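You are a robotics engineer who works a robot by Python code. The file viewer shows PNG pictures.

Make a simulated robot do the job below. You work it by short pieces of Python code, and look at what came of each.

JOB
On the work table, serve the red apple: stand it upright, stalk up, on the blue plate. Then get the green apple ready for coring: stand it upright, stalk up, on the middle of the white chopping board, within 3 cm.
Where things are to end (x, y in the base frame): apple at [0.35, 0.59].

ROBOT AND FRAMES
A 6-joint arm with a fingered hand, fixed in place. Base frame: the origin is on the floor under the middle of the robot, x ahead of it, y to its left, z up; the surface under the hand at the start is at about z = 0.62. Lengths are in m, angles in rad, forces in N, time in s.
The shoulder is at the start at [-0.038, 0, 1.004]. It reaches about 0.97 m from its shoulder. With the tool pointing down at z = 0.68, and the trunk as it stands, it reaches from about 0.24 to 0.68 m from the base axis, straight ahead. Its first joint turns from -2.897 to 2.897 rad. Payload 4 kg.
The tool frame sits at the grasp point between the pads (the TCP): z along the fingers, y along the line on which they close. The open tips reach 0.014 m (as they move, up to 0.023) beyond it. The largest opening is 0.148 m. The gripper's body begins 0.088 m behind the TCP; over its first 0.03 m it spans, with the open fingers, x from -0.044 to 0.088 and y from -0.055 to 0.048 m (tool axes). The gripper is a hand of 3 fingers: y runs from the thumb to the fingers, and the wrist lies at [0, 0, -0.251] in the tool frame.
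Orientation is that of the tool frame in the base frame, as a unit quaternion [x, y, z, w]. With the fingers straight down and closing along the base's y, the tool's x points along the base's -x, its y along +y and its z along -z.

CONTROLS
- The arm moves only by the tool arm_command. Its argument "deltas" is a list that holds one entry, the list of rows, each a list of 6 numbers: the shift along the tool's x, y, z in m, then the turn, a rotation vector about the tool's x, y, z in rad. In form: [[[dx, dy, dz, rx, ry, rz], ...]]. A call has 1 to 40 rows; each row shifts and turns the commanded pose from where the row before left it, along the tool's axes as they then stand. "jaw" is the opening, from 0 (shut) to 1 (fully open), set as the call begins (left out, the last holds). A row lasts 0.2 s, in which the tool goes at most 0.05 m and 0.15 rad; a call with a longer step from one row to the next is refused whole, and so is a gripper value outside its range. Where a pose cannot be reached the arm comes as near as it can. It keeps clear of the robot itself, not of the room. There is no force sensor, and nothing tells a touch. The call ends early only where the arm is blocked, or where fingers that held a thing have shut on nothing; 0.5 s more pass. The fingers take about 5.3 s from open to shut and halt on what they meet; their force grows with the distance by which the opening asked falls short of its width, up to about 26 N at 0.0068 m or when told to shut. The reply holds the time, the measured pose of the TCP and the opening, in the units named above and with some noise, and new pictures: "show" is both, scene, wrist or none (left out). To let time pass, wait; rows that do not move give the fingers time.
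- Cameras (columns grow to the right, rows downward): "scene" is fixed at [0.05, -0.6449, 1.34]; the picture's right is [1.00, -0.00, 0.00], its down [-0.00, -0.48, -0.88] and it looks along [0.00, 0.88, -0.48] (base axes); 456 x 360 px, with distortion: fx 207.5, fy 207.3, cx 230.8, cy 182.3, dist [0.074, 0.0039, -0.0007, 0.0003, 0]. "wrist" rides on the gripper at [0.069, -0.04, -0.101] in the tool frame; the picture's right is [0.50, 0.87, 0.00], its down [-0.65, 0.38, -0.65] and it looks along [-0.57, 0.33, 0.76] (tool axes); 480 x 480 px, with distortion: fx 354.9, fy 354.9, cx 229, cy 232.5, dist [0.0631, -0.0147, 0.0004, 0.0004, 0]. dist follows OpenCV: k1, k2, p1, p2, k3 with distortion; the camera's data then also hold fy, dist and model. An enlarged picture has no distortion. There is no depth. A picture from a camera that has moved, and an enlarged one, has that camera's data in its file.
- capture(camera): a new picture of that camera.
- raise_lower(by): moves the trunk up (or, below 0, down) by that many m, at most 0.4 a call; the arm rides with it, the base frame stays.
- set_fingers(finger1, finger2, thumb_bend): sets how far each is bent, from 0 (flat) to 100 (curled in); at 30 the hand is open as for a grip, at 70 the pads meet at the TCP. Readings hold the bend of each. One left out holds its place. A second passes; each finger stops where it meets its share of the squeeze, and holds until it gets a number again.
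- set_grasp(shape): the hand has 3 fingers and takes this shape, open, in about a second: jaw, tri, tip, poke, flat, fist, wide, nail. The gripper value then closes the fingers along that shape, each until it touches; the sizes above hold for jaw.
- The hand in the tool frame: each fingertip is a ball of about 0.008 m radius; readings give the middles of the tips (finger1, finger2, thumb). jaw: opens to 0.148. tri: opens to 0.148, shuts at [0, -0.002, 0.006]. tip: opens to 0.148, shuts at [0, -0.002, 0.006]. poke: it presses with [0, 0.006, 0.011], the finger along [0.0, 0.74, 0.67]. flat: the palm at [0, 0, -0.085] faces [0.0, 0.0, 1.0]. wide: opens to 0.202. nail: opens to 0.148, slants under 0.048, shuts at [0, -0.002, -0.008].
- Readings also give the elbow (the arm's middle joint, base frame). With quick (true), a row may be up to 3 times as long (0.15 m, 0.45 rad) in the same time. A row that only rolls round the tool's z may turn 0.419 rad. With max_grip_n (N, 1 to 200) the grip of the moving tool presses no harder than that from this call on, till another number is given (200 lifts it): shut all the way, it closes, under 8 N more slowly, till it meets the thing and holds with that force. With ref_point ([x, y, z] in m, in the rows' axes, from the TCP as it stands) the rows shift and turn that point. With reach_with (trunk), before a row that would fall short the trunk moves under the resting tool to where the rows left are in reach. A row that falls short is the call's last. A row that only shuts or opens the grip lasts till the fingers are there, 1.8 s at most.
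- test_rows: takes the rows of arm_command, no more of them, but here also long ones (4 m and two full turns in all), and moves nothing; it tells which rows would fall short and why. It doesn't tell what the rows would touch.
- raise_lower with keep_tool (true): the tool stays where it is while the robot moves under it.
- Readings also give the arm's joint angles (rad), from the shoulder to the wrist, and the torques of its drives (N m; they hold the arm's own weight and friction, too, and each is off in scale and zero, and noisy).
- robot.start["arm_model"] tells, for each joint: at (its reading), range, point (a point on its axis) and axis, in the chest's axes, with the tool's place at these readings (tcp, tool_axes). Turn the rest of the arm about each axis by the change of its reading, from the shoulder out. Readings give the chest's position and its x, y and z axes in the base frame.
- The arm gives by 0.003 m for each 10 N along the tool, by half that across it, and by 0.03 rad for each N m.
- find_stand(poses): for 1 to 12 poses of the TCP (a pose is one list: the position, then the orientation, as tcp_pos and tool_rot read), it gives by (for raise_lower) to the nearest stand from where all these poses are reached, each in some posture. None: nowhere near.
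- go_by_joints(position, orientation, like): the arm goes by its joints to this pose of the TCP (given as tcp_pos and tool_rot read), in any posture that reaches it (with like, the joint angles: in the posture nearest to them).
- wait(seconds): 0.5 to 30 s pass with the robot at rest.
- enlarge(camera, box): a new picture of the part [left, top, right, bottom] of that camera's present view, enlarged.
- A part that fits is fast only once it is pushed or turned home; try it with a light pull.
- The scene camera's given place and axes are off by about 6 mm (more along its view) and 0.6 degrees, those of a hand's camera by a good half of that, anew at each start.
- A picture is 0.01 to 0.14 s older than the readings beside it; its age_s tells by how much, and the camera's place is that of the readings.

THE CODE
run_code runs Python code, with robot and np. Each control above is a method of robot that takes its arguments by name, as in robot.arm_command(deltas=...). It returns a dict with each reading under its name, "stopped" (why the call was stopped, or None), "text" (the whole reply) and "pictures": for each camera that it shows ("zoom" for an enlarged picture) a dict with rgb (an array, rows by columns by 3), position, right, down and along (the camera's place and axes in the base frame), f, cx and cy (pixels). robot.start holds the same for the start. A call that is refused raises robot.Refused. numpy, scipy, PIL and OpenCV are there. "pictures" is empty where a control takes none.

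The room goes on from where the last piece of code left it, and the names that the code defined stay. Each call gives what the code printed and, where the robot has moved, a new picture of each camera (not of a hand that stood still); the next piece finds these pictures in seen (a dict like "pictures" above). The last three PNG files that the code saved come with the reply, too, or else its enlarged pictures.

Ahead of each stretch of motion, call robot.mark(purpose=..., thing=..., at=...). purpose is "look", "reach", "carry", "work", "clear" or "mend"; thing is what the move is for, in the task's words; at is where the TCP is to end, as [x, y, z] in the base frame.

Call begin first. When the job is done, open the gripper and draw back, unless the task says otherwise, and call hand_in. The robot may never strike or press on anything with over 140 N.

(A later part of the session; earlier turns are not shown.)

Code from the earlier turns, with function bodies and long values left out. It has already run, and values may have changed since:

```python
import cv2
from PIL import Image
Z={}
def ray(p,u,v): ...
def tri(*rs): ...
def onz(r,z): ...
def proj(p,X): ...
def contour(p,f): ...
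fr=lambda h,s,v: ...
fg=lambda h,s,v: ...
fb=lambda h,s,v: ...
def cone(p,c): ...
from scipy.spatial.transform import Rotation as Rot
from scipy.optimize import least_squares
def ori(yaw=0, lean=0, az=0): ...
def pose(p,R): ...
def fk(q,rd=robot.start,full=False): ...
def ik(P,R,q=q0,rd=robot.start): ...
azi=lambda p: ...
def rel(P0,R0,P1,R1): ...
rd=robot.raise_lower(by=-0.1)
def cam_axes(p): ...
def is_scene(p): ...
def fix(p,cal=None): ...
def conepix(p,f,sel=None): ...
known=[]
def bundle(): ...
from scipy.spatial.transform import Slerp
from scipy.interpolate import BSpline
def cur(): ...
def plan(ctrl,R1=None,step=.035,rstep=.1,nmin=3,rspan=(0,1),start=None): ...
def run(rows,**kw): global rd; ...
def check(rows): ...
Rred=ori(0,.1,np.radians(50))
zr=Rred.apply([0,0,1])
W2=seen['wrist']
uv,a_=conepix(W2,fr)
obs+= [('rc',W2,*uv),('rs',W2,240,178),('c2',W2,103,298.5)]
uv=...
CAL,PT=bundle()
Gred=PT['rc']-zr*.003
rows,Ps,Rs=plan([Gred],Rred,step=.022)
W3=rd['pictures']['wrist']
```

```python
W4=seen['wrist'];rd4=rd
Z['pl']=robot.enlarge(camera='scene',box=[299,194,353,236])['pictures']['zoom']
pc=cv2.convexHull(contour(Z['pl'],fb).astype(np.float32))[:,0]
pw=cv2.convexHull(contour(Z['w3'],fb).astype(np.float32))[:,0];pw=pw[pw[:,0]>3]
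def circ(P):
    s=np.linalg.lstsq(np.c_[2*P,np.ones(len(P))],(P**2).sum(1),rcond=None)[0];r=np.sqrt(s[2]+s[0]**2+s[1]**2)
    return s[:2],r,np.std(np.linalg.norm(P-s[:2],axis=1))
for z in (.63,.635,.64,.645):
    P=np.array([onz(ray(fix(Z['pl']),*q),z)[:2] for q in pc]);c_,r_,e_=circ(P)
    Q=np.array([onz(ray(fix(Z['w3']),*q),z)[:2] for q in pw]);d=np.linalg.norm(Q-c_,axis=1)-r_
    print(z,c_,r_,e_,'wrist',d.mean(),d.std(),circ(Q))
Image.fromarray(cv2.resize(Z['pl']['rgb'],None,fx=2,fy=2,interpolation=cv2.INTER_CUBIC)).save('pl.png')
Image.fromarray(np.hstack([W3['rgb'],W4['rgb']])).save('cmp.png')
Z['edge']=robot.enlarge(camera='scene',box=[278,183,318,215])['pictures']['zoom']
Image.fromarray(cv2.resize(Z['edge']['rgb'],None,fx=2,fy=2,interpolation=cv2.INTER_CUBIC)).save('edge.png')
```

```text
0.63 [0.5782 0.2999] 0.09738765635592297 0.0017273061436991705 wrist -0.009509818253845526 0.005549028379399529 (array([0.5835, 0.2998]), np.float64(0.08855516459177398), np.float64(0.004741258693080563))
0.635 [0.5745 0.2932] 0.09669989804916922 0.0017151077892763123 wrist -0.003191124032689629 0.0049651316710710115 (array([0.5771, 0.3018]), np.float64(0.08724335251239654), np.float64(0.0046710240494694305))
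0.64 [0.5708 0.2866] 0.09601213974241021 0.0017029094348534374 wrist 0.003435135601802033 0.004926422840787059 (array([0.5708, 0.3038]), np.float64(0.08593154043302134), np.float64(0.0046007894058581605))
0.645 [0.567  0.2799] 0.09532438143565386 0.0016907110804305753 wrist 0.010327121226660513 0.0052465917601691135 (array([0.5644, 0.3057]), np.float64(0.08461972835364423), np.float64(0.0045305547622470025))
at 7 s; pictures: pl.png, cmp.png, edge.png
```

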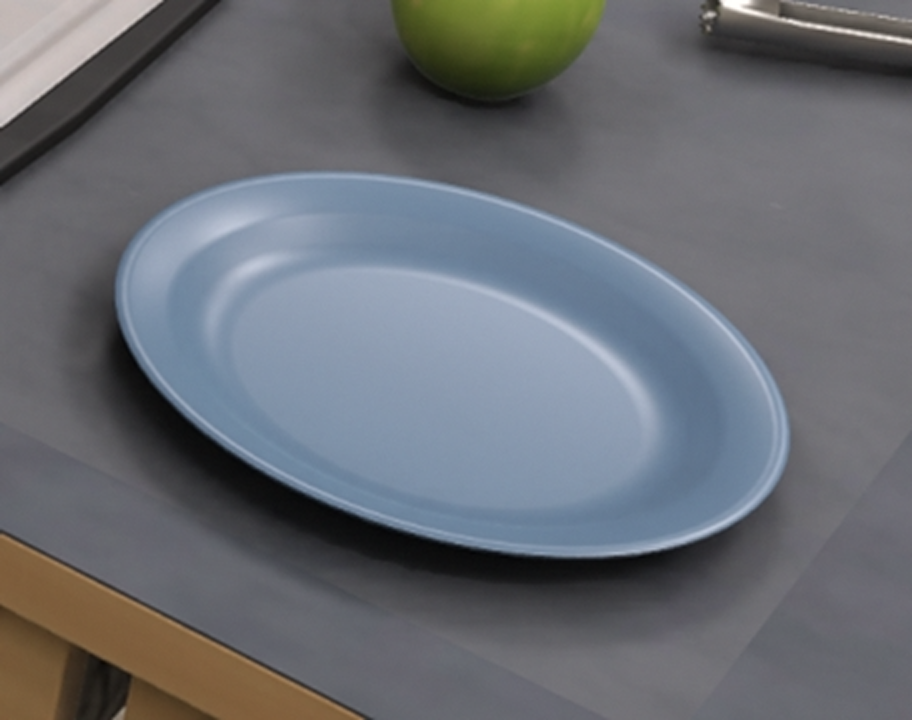

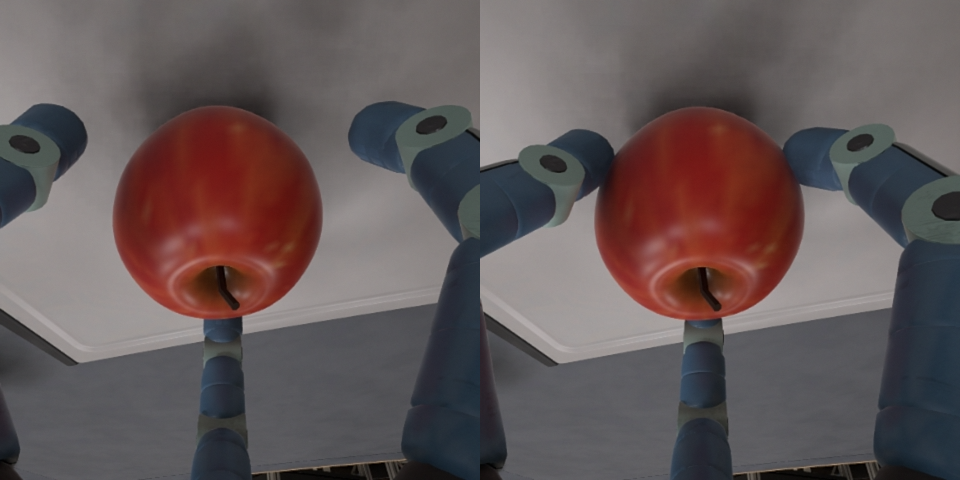

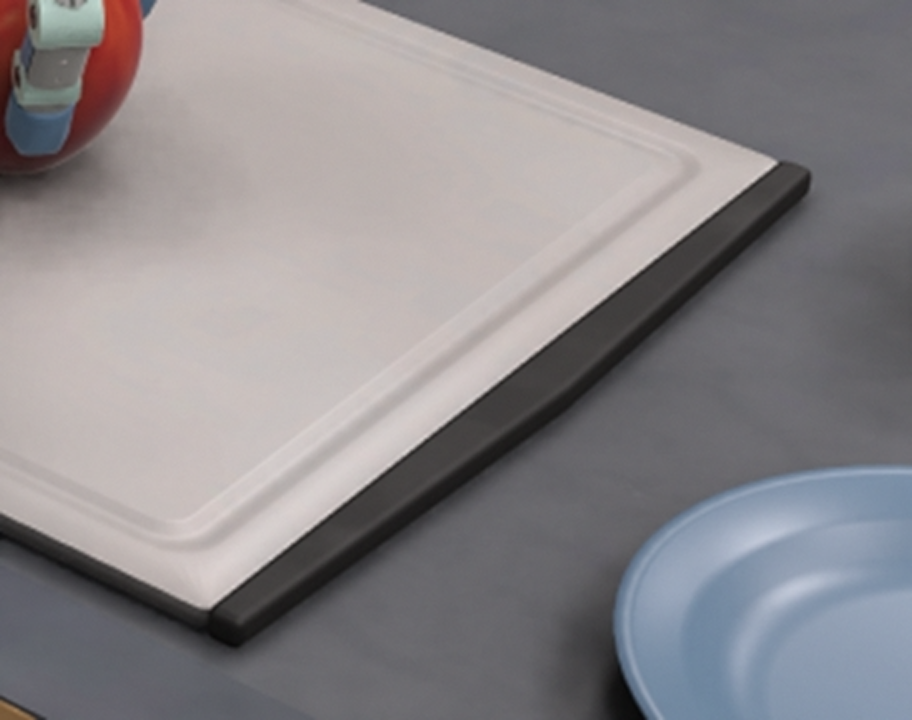

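```python
Pg,Rg=cur();off=Pg-PT['rc']
Ppl=np.array([.572+off[0],.290+off[1],Pg[2]-.003])
rows,Ps,Rs=plan([Pg+[0,0,.06],(Pg+Ppl)/2+[0,0,.075],Ppl+[0,0,.07],Ppl+[0,0,.022]],Rg,step=.04)
if check(rows):
    robot.mark(purpose='carry',thing='red apple',at=Ppl.tolist())
    run(rows)
```

```text
every row is in reach
fingertips at the last pose, as now bent (base frame): [[0.537, 0.312, 0.683], [0.609, 0.313, 0.687], [0.572, 0.251, 0.68]]
None clock: 10.6
tcp_pos: [0.5728, 0.2912, 0.69]
tool_rot: [0.004, 0.999, 0.038, 0.031]
opening: 0.0666
shape: jaw
bend: [53.0, 51.0, 52.0]
fingertips: [[0.0348, 0.0199, 0.005], [-0.0368, 0.0204, 0.0065], [-0.0003, -0.041, 0.0056]]
joint angles: [-0.457, 0.723, 0.0, 1.187, -0.077, 0.93, -1.079]
joint torques: [-5.38, -25.18, 1.64, -8.96, 0.04, 0.34, 0.32]
elbow: [0.2799, 0.1234, 1.0873]
joints allow a turn about the tool's z of: [4.014, -1.92]
trunk travel left (down, up): [-0.053, 0.264]
chest position: [-0.0506, -0.0001, 0.9037]
chest axes: [[0.9719, 0.0, -0.2354], [0.0, 1.0, 0.0], [0.2354, 0.0, 0.9719]]
at 11 s; pictures: scene, wrist
```

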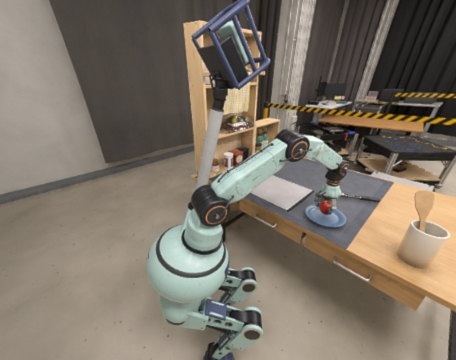

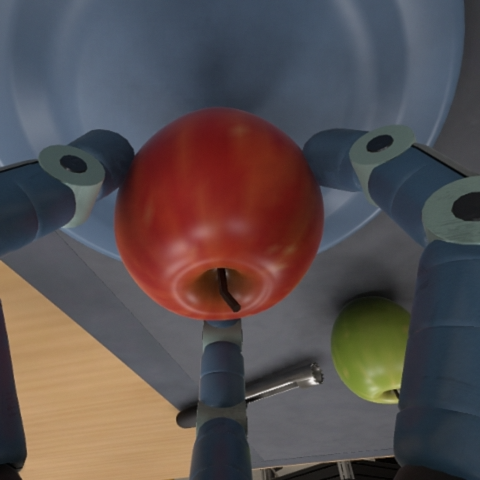

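```python
W5=seen['wrist'];rd5=rd
Z['plw']=robot.enlarge(camera='wrist',box=[0,0,480,480])['pictures']['zoom']
Z['g5']=robot.enlarge(camera='wrist',box=[280,280,420,420])['pictures']['zoom']
Z['pl2']=robot.enlarge(camera='scene',box=[299,188,353,232])['pictures']['zoom']
im=np.clip((W5['rgb'].astype(float)-40)*2.2,0,255).astype(np.uint8)
Image.fromarray(cv2.resize(im,None,fx=2,fy=2,interpolation=cv2.INTER_CUBIC)).save('a.png')
Image.fromarray(Z['g5']['rgb']).save('b.png')
Image.fromarray(cv2.resize(Z['pl2']['rgb'],None,fx=2,fy=2,interpolation=cv2.INTER_CUBIC)).save('c.png')
```

```text
at 11 s; pictures: a.png, b.png, c.png
```

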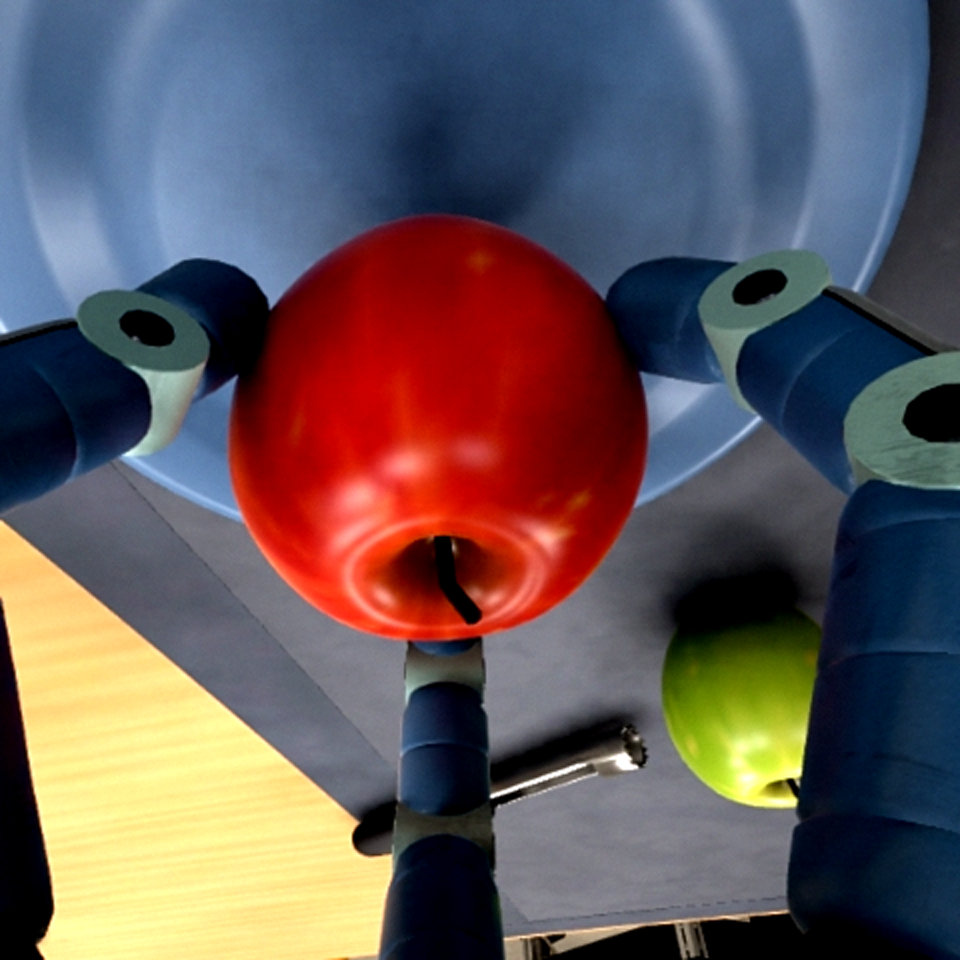

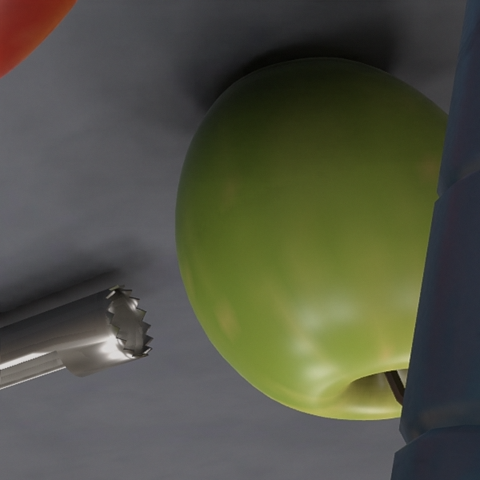

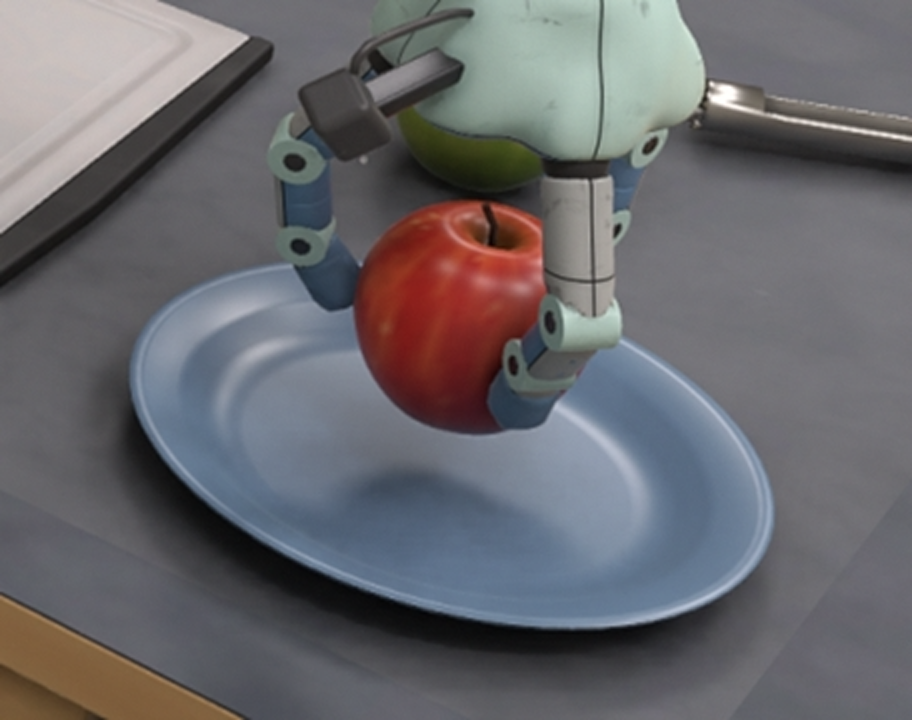

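```python
rimw=np.array([(929,5),(929,70),(922,140),(907,210),(871,285),(758,423),(700,471),(642,505),(238,521),(180,494),(125,461)])/2-.25
rims=np.array([(115,298),(135,235),(200,190),(330,171),(500,197),(650,267),(760,362),(790,440),(760,507),(680,548),(580,558),(420,535),(280,482),(160,392)])/2-.25
rim3=np.array([(0,196),(40,228),(70,267),(86,315),(75,350),(40,375),(3,384)])
flo_w=np.array([(165,90),(152,160),(160,220),(715,170),(705,100),(668,20),(705,240)])/2
flo_s=np.array([(231,345),(255,295),(310,272),(380,268),(480,286),(580,340),(640,405),(645,450),(600,497),(520,510),(420,495),(320,455),(255,398)])/2
def fitc(sets):
    def f(x):
        return np.concatenate([np.linalg.norm(np.array([onz(ray(fix(p),*q),x[2])[:2] for q in Q])-x[:2],axis=1)-x[3] for p,Q in sets])
    s=least_squares(f,[.57,.29,.635,.08]);return s.x,s.fun.std()
rim,e=fitc([(W5,rimw),(Z['pl'],rims),(Z['w3'],rim3)]);print(rim,e)
print(fitc([(W5,rimw),(Z['pl'],rims)]))
print(fitc([(W5,flo_w),(Z['pl'],flo_s)]))
for z in (.62,.624,.628,.632):
    print(z,circ(np.array([onz(ray(fix(Z['pl']),*q),z)[:2] for q in flo_s])),circ(np.array([onz(ray(fix(W5),*q),z)[:2] for q in flo_w])))
print('rim scene',circ(np.array([onz(ray(fix(Z['pl']),*q),rim[2])[:2] for q in rims])))
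print('corer tip',tri(ray(fix(Z['g5']),128,323),ray(fix(Z['pl2']),352,52)))
print('mat corner',tri(ray(fix(W5),263,460),ray(fix(W2),86,447),ray(fix(Z['s1']),437,126)))
uv,a_=conepix(Z['g5'],lambda h,s,v:(h>25)&(h<55)&(s>90)&(v>15),lambda c:c[:,0]<(440-(c[:,1]-120)*.17));print(uv,proj(fix(Z['g5']),PT['gc']),np.sin(a_)*np.linalg.norm(PT['gc']-W5['position']))
```

```text
[0.5727 0.2893 0.6384 0.1009] 0.0008381425883194312
(array([0.5722, 0.289 , 0.6385, 0.1009]), np.float64(0.000770923565100727))
(array([0.5733, 0.2914, 0.624 , 0.0637]), np.float64(0.0015256356873009956))
0.62 (array([0.5774, 0.2959]), np.float64(0.06337309119003624), np.float64(0.0007159549818514315)) (array([0.5718, 0.292 ]), np.float64(0.06514718107017266), np.float64(0.00014460546816848156))
0.624 (array([0.5745, 0.2907]), np.float64(0.06302004161837378), np.float64(0.0007119664183314553)) (array([0.5698, 0.2909]), np.float64(0.06351354519670024), np.float64(0.00014097932999305096))
0.628 (array([0.5715, 0.2855]), np.float64(0.06266699204671732), np.float64(0.0007079778548114595)) (array([0.5679, 0.2898]), np.float64(0.06187990932323449), np.float64(0.00013735319181762558))
0.632 (array([0.5686, 0.2803]), np.float64(0.06231394247505335), np.float64(0.0007039892912914351)) (array([0.566 , 0.2886]), np.float64(0.060246273449764784), np.float64(0.00013372705364219918))
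rim scene (array([0.5726, 0.2893]), np.float64(0.10106641017467072), np.float64(0.0008485536741970487))
corer tip (array([0.7654, 0.5093, 0.6319]), [5.392280671583552e-05, 5.392280671594969e-05])
mat corner (array([1.1272, 0.6847, 0.6255]), [0.0054523577667700855, 0.0010972858741066793, 0.006435258481916659])
[335.0754 231.5224] [341.6537 242.603 ] 0.03602605780609187
at 11 s; pictures: none, as the robot has not moved
```

```python
P,R=cur()
Ppl=np.array([.572,.290,.6658])
rows,_,_=plan([Ppl],R,step=.01)
robot.mark(purpose='carry',thing='red apple',at=Ppl.tolist())
run(rows,show='wrist');W6=rd['pictures']['wrist']
for W in (W3,W4,W5,W6): print(conepix(W,fr,lambda c:c[:,1]<330) if W is not W5 and W is not W6 else conepix(W,lambda h,s,v:((h<11)|(h>165))&(s>100)&(v>25)))
Z['pl3']=robot.enlarge(camera='scene',box=[299,188,353,232])['pictures']['zoom']
Image.fromarray(cv2.resize(Z['pl3']['rgb'],None,fx=2,fy=2,interpolation=cv2.INTER_CUBIC)).save('c.png')
```

```text
None clock: 11.7
tcp_pos: [0.5706, 0.2897, 0.6663]
tool_rot: [0.004, 0.999, 0.038, 0.031]
opening: 0.0666
shape: jaw
bend: [53.0, 51.0, 52.0]
fingertips: [[0.0348, 0.0199, 0.005], [-0.0368, 0.0204, 0.0065], [-0.0003, -0.041, 0.0056]]
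joint angles: [-0.454, 0.752, 0.0, 1.201, -0.079, 0.885, -1.079]
joint torques: [-4.12, -24.7, 1.09, -7.53, 0.03, 0.13, 0.25]
elbow: [0.2867, 0.1245, 1.0789]
joints allow a turn about the tool's z of: [4.014, -1.92]
trunk travel left (down, up): [-0.053, 0.264]
chest position: [-0.0506, -0.0001, 0.9037]
chest axes: [[0.9719, 0.0, -0.2354], [0.0, 1.0, 0.0], [0.2354, 0.0, 0.9719]]
(array([218.1399, 216.2236]), np.float64(0.28172856936156226))
(array([219.8199, 217.3728]), np.float64(0.28103954724989944))
(array([219.4805, 217.5993]), np.float64(0.28240281802421324))
(array([219.4635, 218.0166]), np.float64(0.2819315044755552))
at 12 s; pictures: scene, wrist, c.png
```

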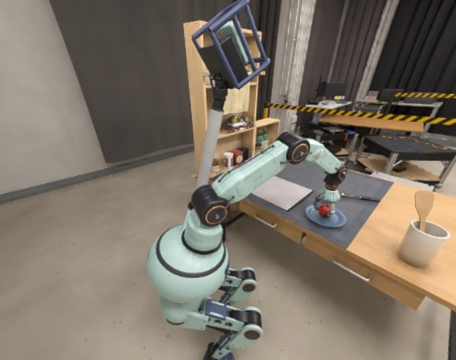

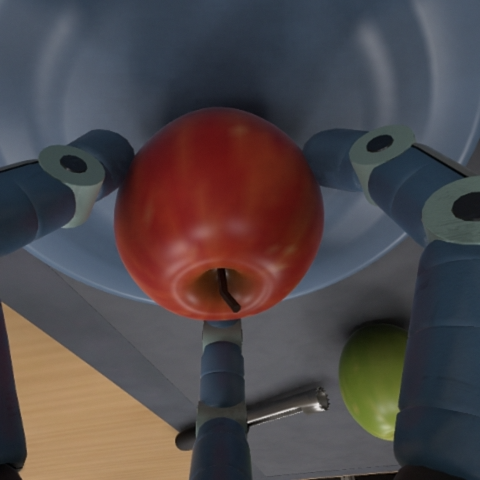

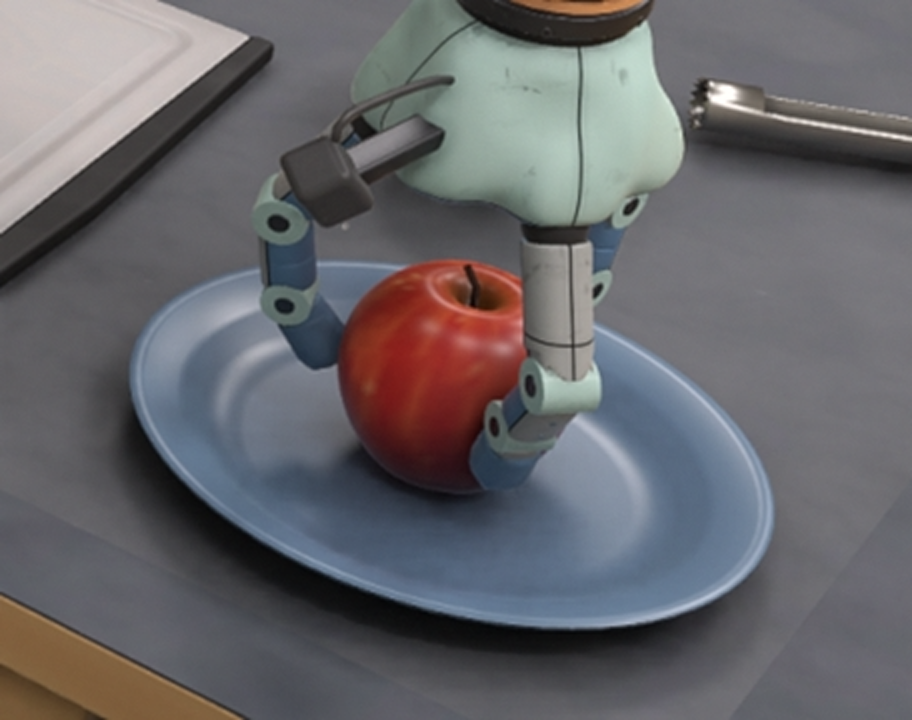

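```python
def shift(A,B,box):
    l,t,r,b=box
    a=A['rgb'][t:b,l:r].astype(np.float32).mean(2);bb=B['rgb'][t:b,l:r].astype(np.float32).mean(2)
    M=np.eye(2,3,dtype=np.float32);cc,M=cv2.findTransformECC(a,bb,M,cv2.MOTION_TRANSLATION,(3,200,1e-6),None,3);return round(cc,3),M[:,2]
for n,W in (('W3',W3),('W5',W5),('W6',W6)): print(n,shift(W4,W,(185,255,260,315)),shift(W4,W,(360,128,400,156)))
T=[]
for i in range(6):
    r=robot.capture(camera='wrist');T.append(r.get('joint torques'))
print(T, r['text'][:200])
```

```text
W3 (0.99, array([-1.8088, -1.3   ], dtype=float32)) (0.287, array([4.0482, 6.051 ], dtype=float32))
W5 (0.943, array([-0.3889,  0.7919], dtype=float32)) (0.967, array([-0.4689,  0.8636], dtype=float32))
W6 (0.942, array([-0.3625,  1.0339], dtype=float32)) (0.969, array([-0.4164,  0.8592], dtype=float32))
[None, None, None, None, None, None] taken
at 12 s; pictures: none, as the robot has not moved
```

```python
P,R=cur();redc=P-off
gaz=np.radians(35);LEAN=.53
Rgr=ori(np.radians(5),LEAN,gaz);zg=Rgr.apply([0,0,1])
Ggr=PT['gc'].copy()
pre=Ggr-zg*.07
rows,Ps,Rs=plan([P+[-.002,-.003,.07],P+[0,0,.115],pre-zg*.055,pre],Rgr,step=.04,rspan=(.25,1))
tips=np.array([[0.056,0.033,0.0065],[-0.056,0.033,0.006],[0,-0.065,0.0065]])
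for p,r in zip(Ps,Rs):
    T=p+r.apply(tips);print(p,(np.linalg.norm(T-redc,axis=1)-.046).min().round(3),(np.linalg.norm(T-redc-[0,0,.04],axis=1)-.01).min().round(3),(np.linalg.norm(T-PT['gc'],axis=1)-.046).min().round(3))
ok=check(rows)
robot.mark(purpose='clear',thing='red apple',at=P.tolist())
run([[0]*6],jaw=.76)
```

```text
[0.5706 0.2897 0.6663] 0.018 0.064 0.117
[0.5704 0.2894 0.6729] 0.018 0.061 0.118
[0.57   0.2888 0.6909] 0.021 0.054 0.121
[0.5698 0.2892 0.7179] 0.032 0.055 0.128
[0.5721 0.2975 0.7497] 0.047 0.056 0.135
[0.5809 0.3286 0.7661] 0.046 0.045 0.122
[0.5914 0.3655 0.7679] 0.046 0.045 0.102
[0.6028 0.4005 0.7627] 0.055 0.064 0.085
[0.6144 0.4296 0.7516] 0.07 0.088 0.071
[0.6251 0.4491 0.7365] 0.082 0.108 0.059
[0.6327 0.4582 0.7229] 0.089 0.12 0.049
[0.6354 0.4604 0.7174] 0.091 0.124 0.045
every row is in reach
fingertips at the last pose, as now bent (base frame): [[0.603, 0.481, 0.701], [0.667, 0.484, 0.733], [0.643, 0.424, 0.701]]
None clock: 13.1
tcp_pos: [0.5705, 0.2895, 0.6664]
tool_rot: [0.004, 0.999, 0.038, 0.031]
opening: 0.1096
shape: jaw
bend: [40.0, 40.0, 41.0]
fingertips: [[0.055, 0.0316, 0.0054], [-0.0551, 0.0323, 0.0062], [0.0001, -0.0637, 0.0056]]
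joint angles: [-0.454, 0.752, 0.0, 1.201, -0.079, 0.885, -1.08]
joint torques: [-4.4, -24.24, 1.59, -8.08, 0.03, 0.29, 0.22]
elbow: [0.2867, 0.1245, 1.0789]
joints allow a turn about the tool's z of: [4.014, -1.92]
trunk travel left (down, up): [-0.053, 0.264]
chest position: [-0.0506, -0.0001, 0.9037]
chest axes: [[0.9719, 0.0, -0.2354], [0.0, 1.0, 0.0], [0.2354, 0.0, 0.9719]]
at 13 s; pictures: scene, wrist
```

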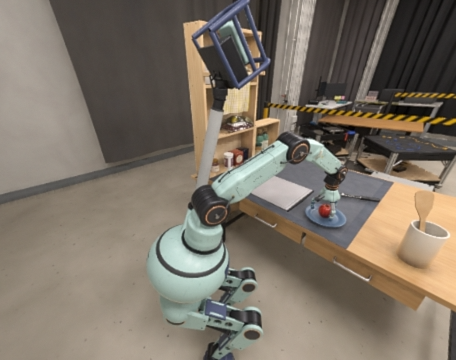

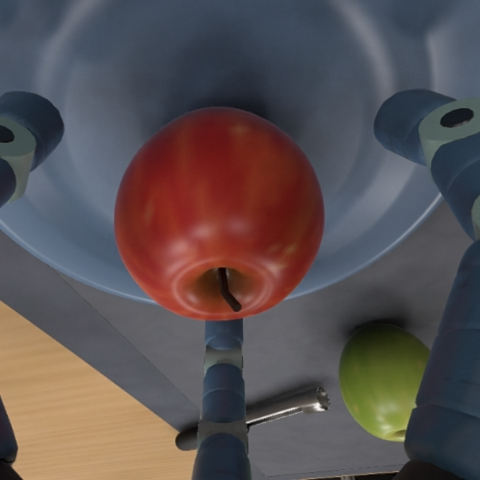

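```python
robot.mark(purpose='reach',thing='green apple',at=Ggr.tolist())
run(rows)
```

```text
None clock: 15.8
tcp_pos: [0.6343, 0.4613, 0.7176]
tool_rot: [-0.045, 0.963, 0.145, 0.223]
opening: 0.1096
shape: jaw
bend: [40.0, 40.0, 41.0]
fingertips: [[0.055, 0.0316, 0.0054], [-0.0551, 0.0323, 0.0062], [0.0001, -0.0637, 0.0056]]
joint angles: [-0.632, 0.869, 0.0, 0.949, -0.209, 0.599, -0.944]
joint torques: [-4.99, -25.14, 1.52, -9.03, 0.12, -0.21, 0.3]
elbow: [0.2744, 0.1822, 1.0455]
joints allow a turn about the tool's z of: [3.84, -2.094]
trunk travel left (down, up): [-0.053, 0.264]
chest position: [-0.0507, -0.0001, 0.9037]
chest axes: [[0.9719, 0.0, -0.2353], [0.0, 1.0, 0.0], [0.2353, 0.0, 0.9719]]
at 16 s; pictures: scene, wrist
```

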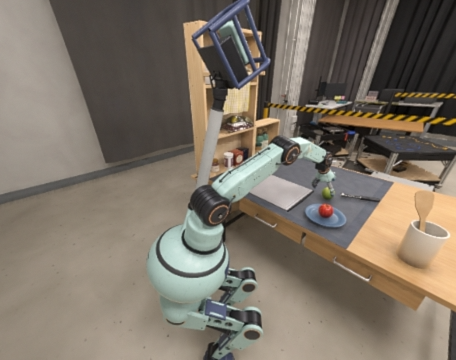

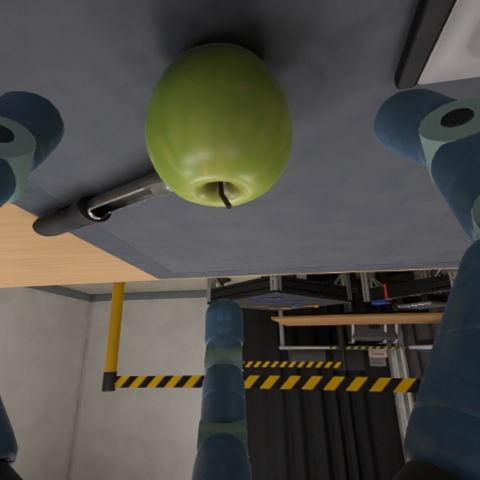

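```python
W7=seen['wrist'];rd7=rd
fg2=lambda h,s,v:(h>25)&(h<55)&(s>90)&(v>18)
W7m=dict(W7);im=W7['rgb'].copy();im[230:]=0;W7m['rgb']=im
uv,a_=conepix(W7m,fg2);print(uv,proj(fix(W7),PT['gc']),proj(fix(W7),PT['gs']),proj(fix(W7),PT['c2']))
obs+=[('gc',W7,*uv),('gs',W7,229,207),('c2',W7,417,84),('rs',W3,235.5,307)]
uv3,_=conepix(W3,fr);obs.append(('rc',W3,*uv3))
CAL,PT=bundle()
for k,v in PT.items():print(k,v)
print('radius',np.sin(a_)*np.linalg.norm(PT['gc']-fix(W7)['position']))
Ggr=PT['gc']-zg*.001
for s in (.056,.041):
    T=Ggr+Rgr.apply([[s*.866,s*.5,.006],[-s*.866,s*.5,.006],[0,-s,.006]]);print(T)
print('camera corner',Ggr+Rgr.apply([.088,-.055,-.088]))
rows,Ps,Rs=plan([Ggr],Rgr,step=.022);check(rows)
print(ik(Ggr,Rgr,rd['joint angles'],rd))
_=robot.enlarge(camera='scene',box=[295,160,365,230])
```

```text
[218.7648 129.5021] [221.9927 131.5198] [231.4018 207.417 ] [418.3558  84.7702]
cost 9.513961083965526 cal [ 0.0003 -0.0004  0.0033  0.0038  0.0042 -0.0039  0.0027 -0.0011  0.0028
 -0.0002 -0.0029  0.0056]
c1 [0.3799 0.3404 0.6271]
c2 [0.6086 0.5675 0.6268]
c3 [0.3258 0.8452 0.6296]
gc [0.6653 0.4804 0.6562]
gs [0.6615 0.4832 0.6981]
rc [0.3742 0.5722 0.6673]
rs [0.3695 0.5743 0.7078]
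radius 0.03562333726910723
[[0.6198 0.5077 0.6377]
 [0.707  0.5096 0.6802]
 [0.6754 0.4283 0.6377]]
[[0.6325 0.5008 0.6415]
 [0.6964 0.5021 0.6726]
 [0.6733 0.4426 0.6415]]
camera corner [0.5573 0.4003 0.6806]
every row is in reach
fingertips at the last pose, as now bent (base frame): [[0.614, 0.511, 0.635], [0.713, 0.513, 0.683], [0.677, 0.42, 0.635]]
(array([-0.6191,  1.1285,  0.    ,  0.5848, -0.1782,  0.7075, -0.985 ]), np.float64(2.8390635408048268e-08))
at 16 s; pictures: scene, wrist, 096_zoom.png
```

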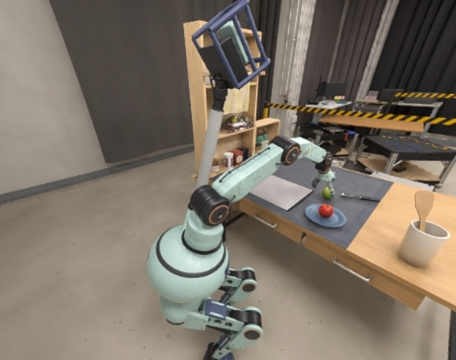

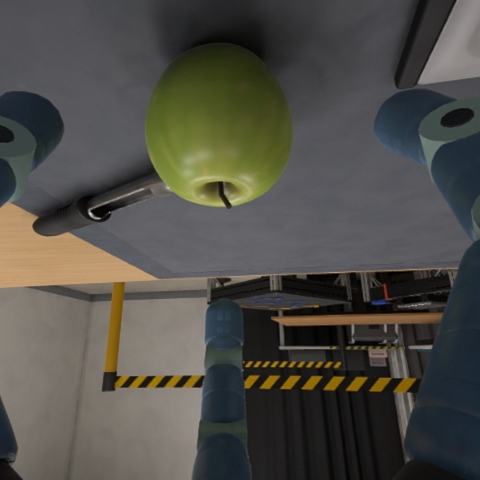

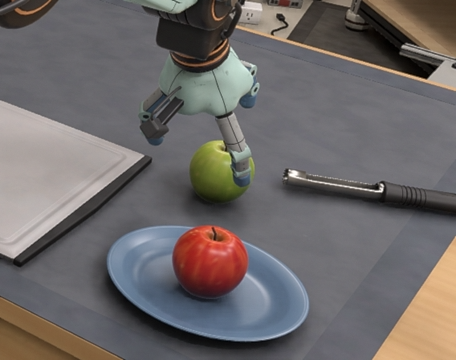

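```python
Ggr=PT['gc']-zg*.001+[0,0,.0015]
rows,Ps,Rs=plan([Ggr],Rgr,step=.022)
robot.mark(purpose='reach',thing='green apple',at=Ggr.tolist())
run(rows,jaw=.66,show='wrist');W8=rd['pictures']['wrist'];rd8=rd
P,R=cur()
if rd['stopped'] is None and np.linalg.norm(P-Ggr)<.004:
    run([[0]*6],jaw=0,max_grip_n=10,show='wrist');W9=rd['pictures']['wrist'];rd9=rd
    Image.fromarray(np.hstack([W8['rgb'],W9['rgb']])).save('cmp.png')
```

```text
None clock: 17.2
tcp_pos: [0.6647, 0.4787, 0.657]
tool_rot: [-0.044, 0.964, 0.138, 0.222]
opening: 0.0968
shape: jaw
bend: [44.0, 44.0, 44.0]
fingertips: [[0.0492, 0.0272, 0.0056], [-0.0483, 0.028, 0.006], [-0.0005, -0.0565, 0.0059]]
joint angles: [-0.62, 1.122, 0.0, 0.597, -0.183, 0.705, -0.984]
joint torques: [-6.57, -27.34, 1.37, -8.24, -0.07, -0.21, 0.36]
elbow: [0.2868, 0.2054, 0.9535]
joints allow a turn about the tool's z of: [4.014, -1.92]
trunk travel left (down, up): [-0.053, 0.264]
chest position: [-0.0507, -0.0001, 0.9037]
chest axes: [[0.9719, 0.0, -0.2353], [0.0, 1.0, 0.0], [0.2353, 0.0, 0.9719]]
None clock: 19.2
tcp_pos: [0.6636, 0.4802, 0.6571]
tool_rot: [-0.042, 0.964, 0.138, 0.221]
opening: 0.0662
shape: jaw
bend: [52.0, 52.0, 53.0]
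fingertips: [[0.0369, 0.0217, 0.0062], [-0.0359, 0.0206, 0.0057], [0.0002, -0.0403, 0.0061]]
joint angles: [-0.62, 1.122, 0.0, 0.597, -0.183, 0.703, -0.984]
joint torques: [-6.16, -28.11, 1.39, -9.16, 0.09, -0.23, 0.33]
elbow: [0.2868, 0.2054, 0.9535]
joints allow a turn about the tool's z of: [4.014, -1.92]
trunk travel left (down, up): [-0.053, 0.264]
chest position: [-0.0506, -0.0, 0.9037]
chest axes: [[0.9719, 0.0, -0.2355], [0.0, 1.0, -0.0001], [0.2355, 0.0001, 0.9719]]
at 19 s; pictures: scene, wrist, cmp.png
```

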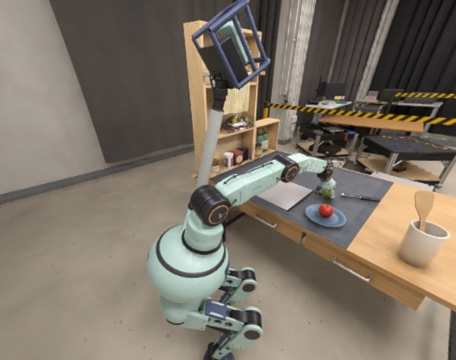

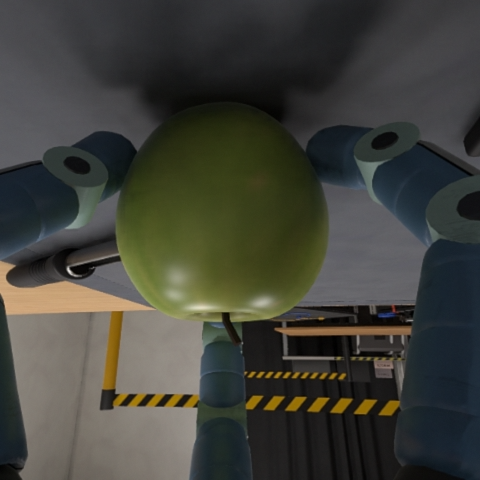

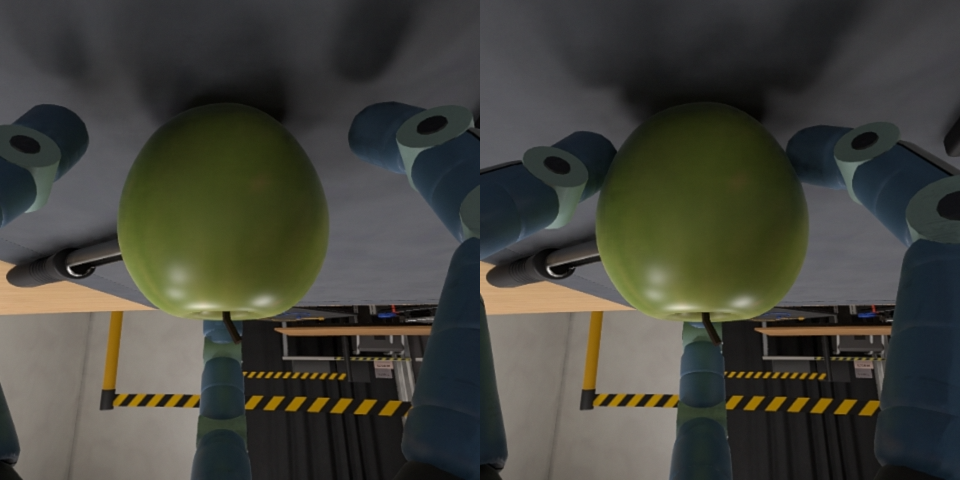

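```python
Pg,Rg=cur();Pg=(Pg+np.array(rd8['tcp_pos']))/2;offg=Pg-PT['gc']
print((PT['c1']+PT['c3'])/2,offg)
for dy in (0,10,20,30):
    Y=Rot.from_euler('z',dy,degrees=True)
    Pb=np.array([.352,.592,PT['gc'][2]+.009])+Y.apply(offg)
    rows,Ps,Rs=plan([Pg+[-.004,-.003,.055],(Pg+Pb)/2+[0,0,.06],Pb+[0,0,.055],Pb+[0,0,.015]],Y*Rg,step=.04,rspan=(.08,.95))
    q=np.array(rd['joint angles']);Q=[]
    for p,r in zip(Ps,Rs):
        q,e=ik(p,r,q,rd);Q.append(q)
    Q=np.array(Q);print(dy,Q[-1],'min q6',Q[:,5].min(),'max step',np.abs(np.diff(Q,axis=0)).max(0))
    zz=(Y*Rg).apply([0,0,1]);print('   retreat',ik(Pb-zz*.07+[0,0,.01],Y*Rg,q,rd)[0])
```

```text
[0.3529 0.5928 0.6284] [-0.0012 -0.0009  0.0009]
0 [-1.1059  0.7572  0.      1.4732 -1.0044  0.5136  0.2127] min q6 0.513604139191599 max step [0.0568 0.0739 0.     0.1234 0.0965 0.0433 0.138 ]
   retreat [-1.1572  0.6072  0.      1.5988 -0.9769  0.5612  0.2167]
10 [-1.071   0.7315  0.      1.512  -0.9359  0.4032 -0.0211] min q6 0.4031770467508381 max step [0.0527 0.0746 0.     0.1246 0.0816 0.0476 0.1057]
   retreat [-1.1105  0.5725  0.      1.647  -0.9109  0.4426 -0.022 ]
20 [-1.0334  0.7155  0.      1.5297 -0.7459  0.3134 -0.3786] min q6 0.31338613137587995 max step [0.0482 0.0752 0.     0.1251 0.0588 0.0503 0.065 ]
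   retreat [-1.0593  0.5506  0.      1.669  -0.7241  0.3461 -0.3848]
30 [-0.9951  0.7095  0.      1.526  -0.3858  0.2694 -0.9063] min q6 0.26938046593737663 max step [0.0437 0.0755 0.     0.1247 0.0418 0.0515 0.0472]
   retreat [-1.0065  0.5423  0.      1.6644 -0.3714  0.2995 -0.914 ]
at 19 s; pictures: none, as the robot has not moved
```

```python
Y=Rot.from_euler('z',25,degrees=True);Rb=Y*Rg
Pb=np.array([.352,.592,PT['gc'][2]+.009])+Y.apply(offg)
rows,Ps,Rs=plan([Pg+[-.004,-.003,.055],(Pg+Pb)/2+[0,0,.06],Pb+[0,0,.055],Pb+[0,0,.015]],Rb,step=.04,rspan=(.08,.95))
if check(rows):
    robot.mark(purpose='carry',thing='green apple',at=Pb.tolist())
    run(rows,show='wrist');W10=rd['pictures']['wrist'];rd10=rd
    print(shift(W9,W10,(165,250,280,312)),shift(W9,W10,(365,128,405,156)))
    Z['bd']=robot.enlarge(camera='scene',box=[235,155,315,215])['pictures']['zoom']
```

```text
every row is in reach
fingertips at the last pose, as now bent (base frame): [[0.314, 0.596, 0.667], [0.372, 0.624, 0.699], [0.376, 0.561, 0.667]]
None clock: 22.5
tcp_pos: [0.3531, 0.5929, 0.6804]
tool_rot: [-0.248, 0.933, 0.183, 0.183]
opening: 0.0662
shape: jaw
bend: [52.0, 52.0, 52.0]
fingertips: [[0.0377, 0.02, 0.0054], [-0.0352, 0.0207, 0.0053], [0.0002, -0.0403, 0.0061]]
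joint angles: [-1.011, 0.712, 0.0, 1.52, -0.541, 0.29, -0.665]
joint torques: [-6.98, -23.54, 1.6, -7.95, 0.03, -0.46, 0.15]
elbow: [0.1783, 0.232, 1.1131]
joints allow a turn about the tool's z of: [3.665, -2.269]
trunk travel left (down, up): [-0.053, 0.264]
chest position: [-0.0505, -0.0, 0.9037]
chest axes: [[0.9719, 0.0, -0.2355], [0.0, 1.0, -0.0002], [0.2355, 0.0002, 0.9719]]
(0.93, array([-8.2384, 22.3075], dtype=float32)) (0.989, array([ 0.0806, -1.7529], dtype=float32))
at 23 s; pictures: scene, wrist, 103_zoom.png
```

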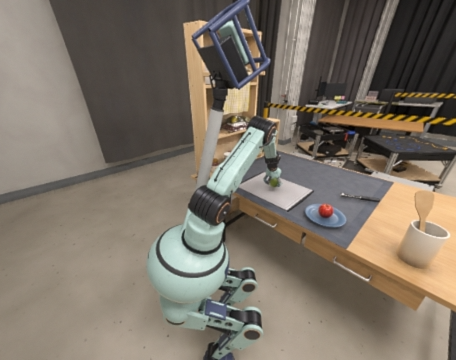

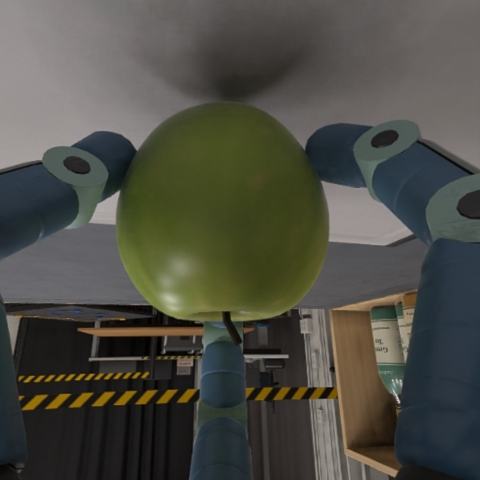

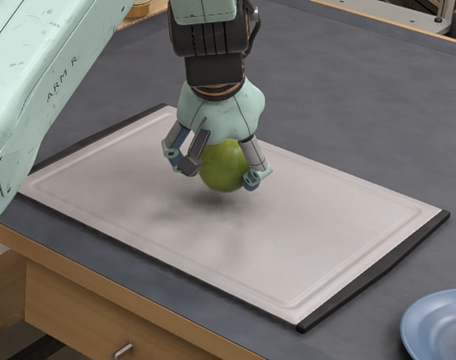

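```python
Pset=Pb+[0,0,-.0003]
rows,_,_=plan([Pset],Rb,step=.008)
run(rows,show='wrist');W11=rd['pictures']['wrist']
def gcone(W):
    m=dict(W);im=W['rgb'].copy();im[322:]=0;m['rgb']=im;return conepix(m,fg2)
for W in (W8,W9,W10,W11): print(gcone(W))
Image.fromarray(np.hstack([cv2.resize(W['rgb'][60:360,110:340],None,fx=1.5,fy=1.5) for W in (W9,W10,W11)])).save('cmp.png')
print(shift(W10,W11,(200,295,250,318)))
```

```text
None clock: 23.6
tcp_pos: [0.3512, 0.5884, 0.6677]
tool_rot: [-0.249, 0.933, 0.182, 0.186]
opening: 0.0655
shape: jaw
bend: [52.0, 52.0, 53.0]
fingertips: [[0.0363, 0.0198, 0.0069], [-0.036, 0.0204, 0.0053], [0.0002, -0.0403, 0.0061]]
joint angles: [-1.007, 0.731, 0.0, 1.538, -0.634, 0.258, -0.578]
joint torques: [-6.97, -23.19, 1.07, -7.9, 0.01, -0.27, 0.32]
elbow: [0.1803, 0.2365, 1.1079]
joints allow a turn about the tool's z of: [3.491, -2.443]
trunk travel left (down, up): [-0.053, 0.264]
chest position: [-0.0506, -0.0, 0.9037]
chest axes: [[0.9719, 0.0, -0.2354], [0.0, 1.0, -0.0001], [0.2354, 0.0001, 0.9719]]
(array([225.6058, 214.867 ]), np.float64(0.2777824048236929))
(array([224.9554, 215.0447]), np.float64(0.27984805009063596))
(array([225.7201, 216.7321]), np.float64(0.2802853688791809))
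(array([226.2827, 217.2165]), np.float64(0.2787420097826928))
(0.997, array([ 0.6463, -0.0348], dtype=float32))
at 24 s; pictures: scene, wrist, cmp.png
```

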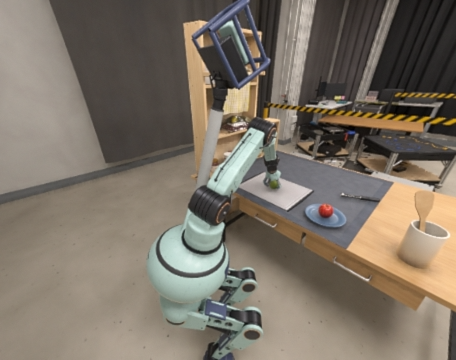

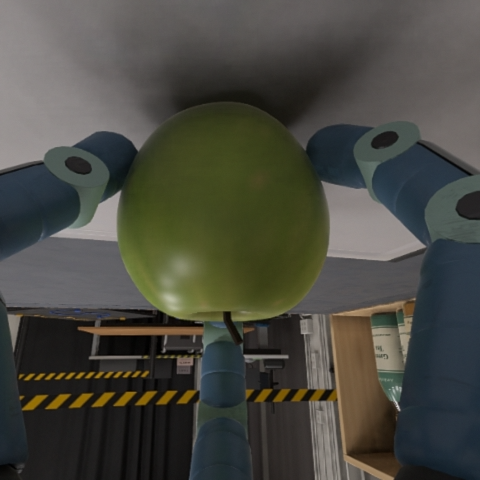

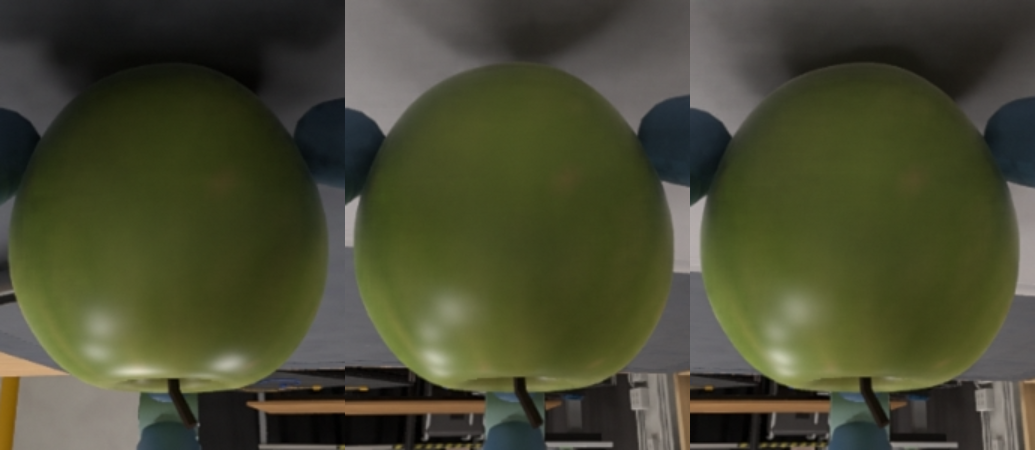

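```python
P,R=cur();zz=R.apply([0,0,1])
Pend=P-zz*.10+[0,0,.045]
robot.mark(purpose='clear',thing='green apple',at=Pend.tolist())
run([[0]*6],jaw=.72,show='wrist');W12=rd['pictures']['wrist'];print(gcone(W12))
```

```text
None clock: 24.9
tcp_pos: [0.3512, 0.5884, 0.6677]
tool_rot: [-0.249, 0.933, 0.182, 0.186]
opening: 0.1055
shape: jaw
bend: [42.0, 41.0, 42.0]
fingertips: [[0.0527, 0.0303, 0.0062], [-0.0527, 0.0305, 0.0056], [0.0004, -0.0609, 0.0061]]
joint angles: [-1.007, 0.731, 0.0, 1.538, -0.632, 0.258, -0.578]
joint torques: [-6.48, -22.5, 1.88, -7.22, -0.06, -0.16, 0.3]
elbow: [0.1803, 0.2365, 1.1079]
joints allow a turn about the tool's z of: [3.491, -2.443]
trunk travel left (down, up): [-0.053, 0.264]
chest position: [-0.0506, -0.0001, 0.9037]
chest axes: [[0.9719, 0.0, -0.2354], [0.0, 1.0, 0.0], [0.2354, 0.0, 0.9719]]
(array([222.3973, 216.0309]), np.float64(0.2845438839331131))
at 25 s; pictures: scene, wrist
```

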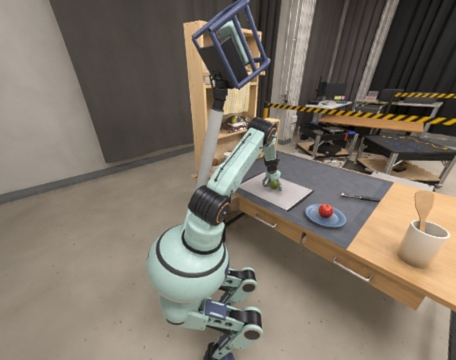

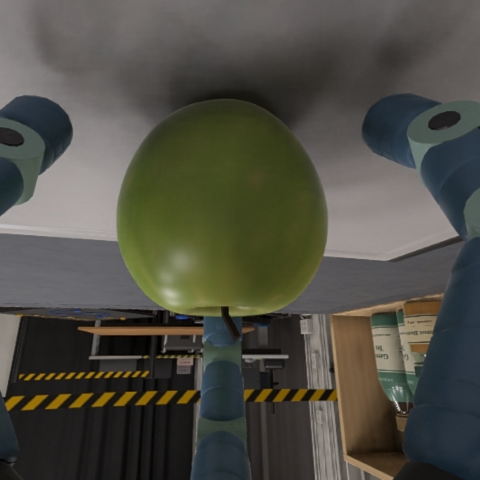

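```python
Rend=Rot.from_rotvec(np.cross(zz,[0,0,-1])/np.linalg.norm(np.cross(zz,[0,0,-1]))*.25)*R
rows,Ps,Rs=plan([P-zz*.075,Pend],Rend,step=.035,rspan=(.35,1))
if check(rows):
    run(rows,jaw=.85,show='both')
    W13=rd['pictures']['wrist']
    Z['f1']=robot.enlarge(camera='scene',box=[230,140,390,260])['pictures']['zoom']
    Z['f2']=robot.enlarge(camera='scene',box=[235,155,315,215])['pictures']['zoom']
    Z['f3']=robot.enlarge(camera='scene',box=[295,175,365,235])['pictures']['zoom']
    ra,_=cone(fix(Z['f2']),contour(Z['f2'],fg));rb,_=cone(fix(W13),contour(W13,fg));print('green',tri(ra,rb))
    print('board middle',(PT['c1']+PT['c3'])/2)
    print('red',onz(cone(fix(Z['f3']),contour(Z['f3'],lambda h,s,v:((h<11)|(h>165))&(s>100)&(v>25)))[0],.663),'plate',rim)
```

```text
every row is in reach
fingertips at the last pose, as now bent (base frame): [[0.266, 0.547, 0.785], [0.356, 0.597, 0.81], [0.357, 0.494, 0.785]]
None clock: 26.7
tcp_pos: [0.3243, 0.5441, 0.7993]
tool_rot: [-0.257, 0.956, 0.098, 0.1]
opening: 0.1249
shape: jaw
bend: [36.0, 36.0, 36.0]
fingertips: [[0.061, 0.0364, 0.0061], [-0.0612, 0.0351, 0.0059], [0.0003, -0.0704, 0.0054]]
joint angles: [-1.065, 0.522, 0.0, 1.431, -0.284, 0.806, -0.902]
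joint torques: [-5.99, -19.54, 1.26, -8.3, 0.02, 0.07, 0.28]
elbow: [0.155, 0.1899, 1.1693]
joints allow a turn about the tool's z of: [3.84, -2.094]
trunk travel left (down, up): [-0.053, 0.264]
chest position: [-0.0506, -0.0002, 0.9037]
chest axes: [[0.9719, 0.0, -0.2354], [0.0, 1.0, 0.0001], [0.2354, -0.0001, 0.9719]]
green (array([0.3526, 0.5922, 0.6649]), [0.0009148618094951849, 0.0009148618094952718])
board middle [0.3529 0.5928 0.6284]
red [0.5724 0.2889 0.663 ] plate [0.5727 0.2893 0.6384 0.1009]
at 27 s; pictures: scene, wrist, 111_zoom.png, 112_zoom.png, 113_zoom.png
```

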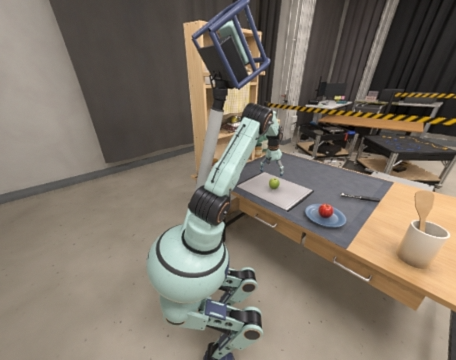

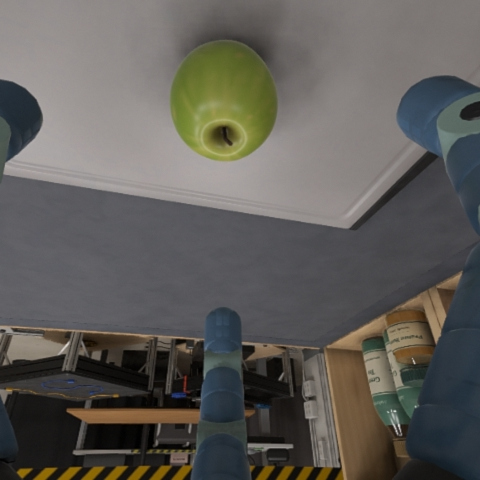

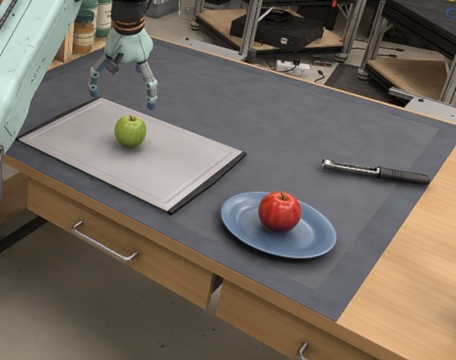

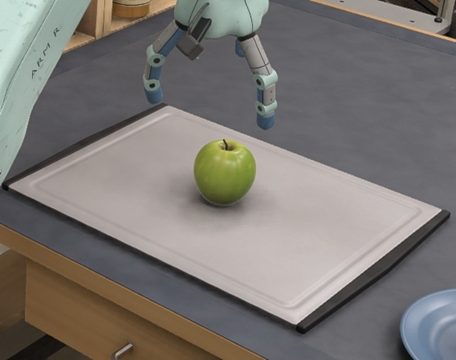

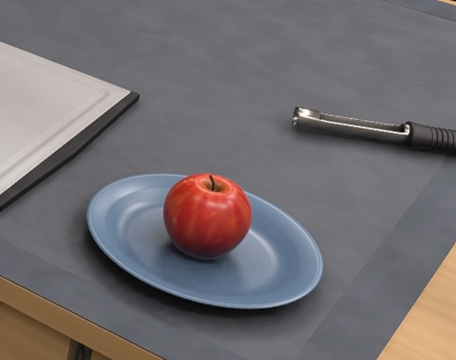

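Request:
hand_in()

```text
Handed in.
```

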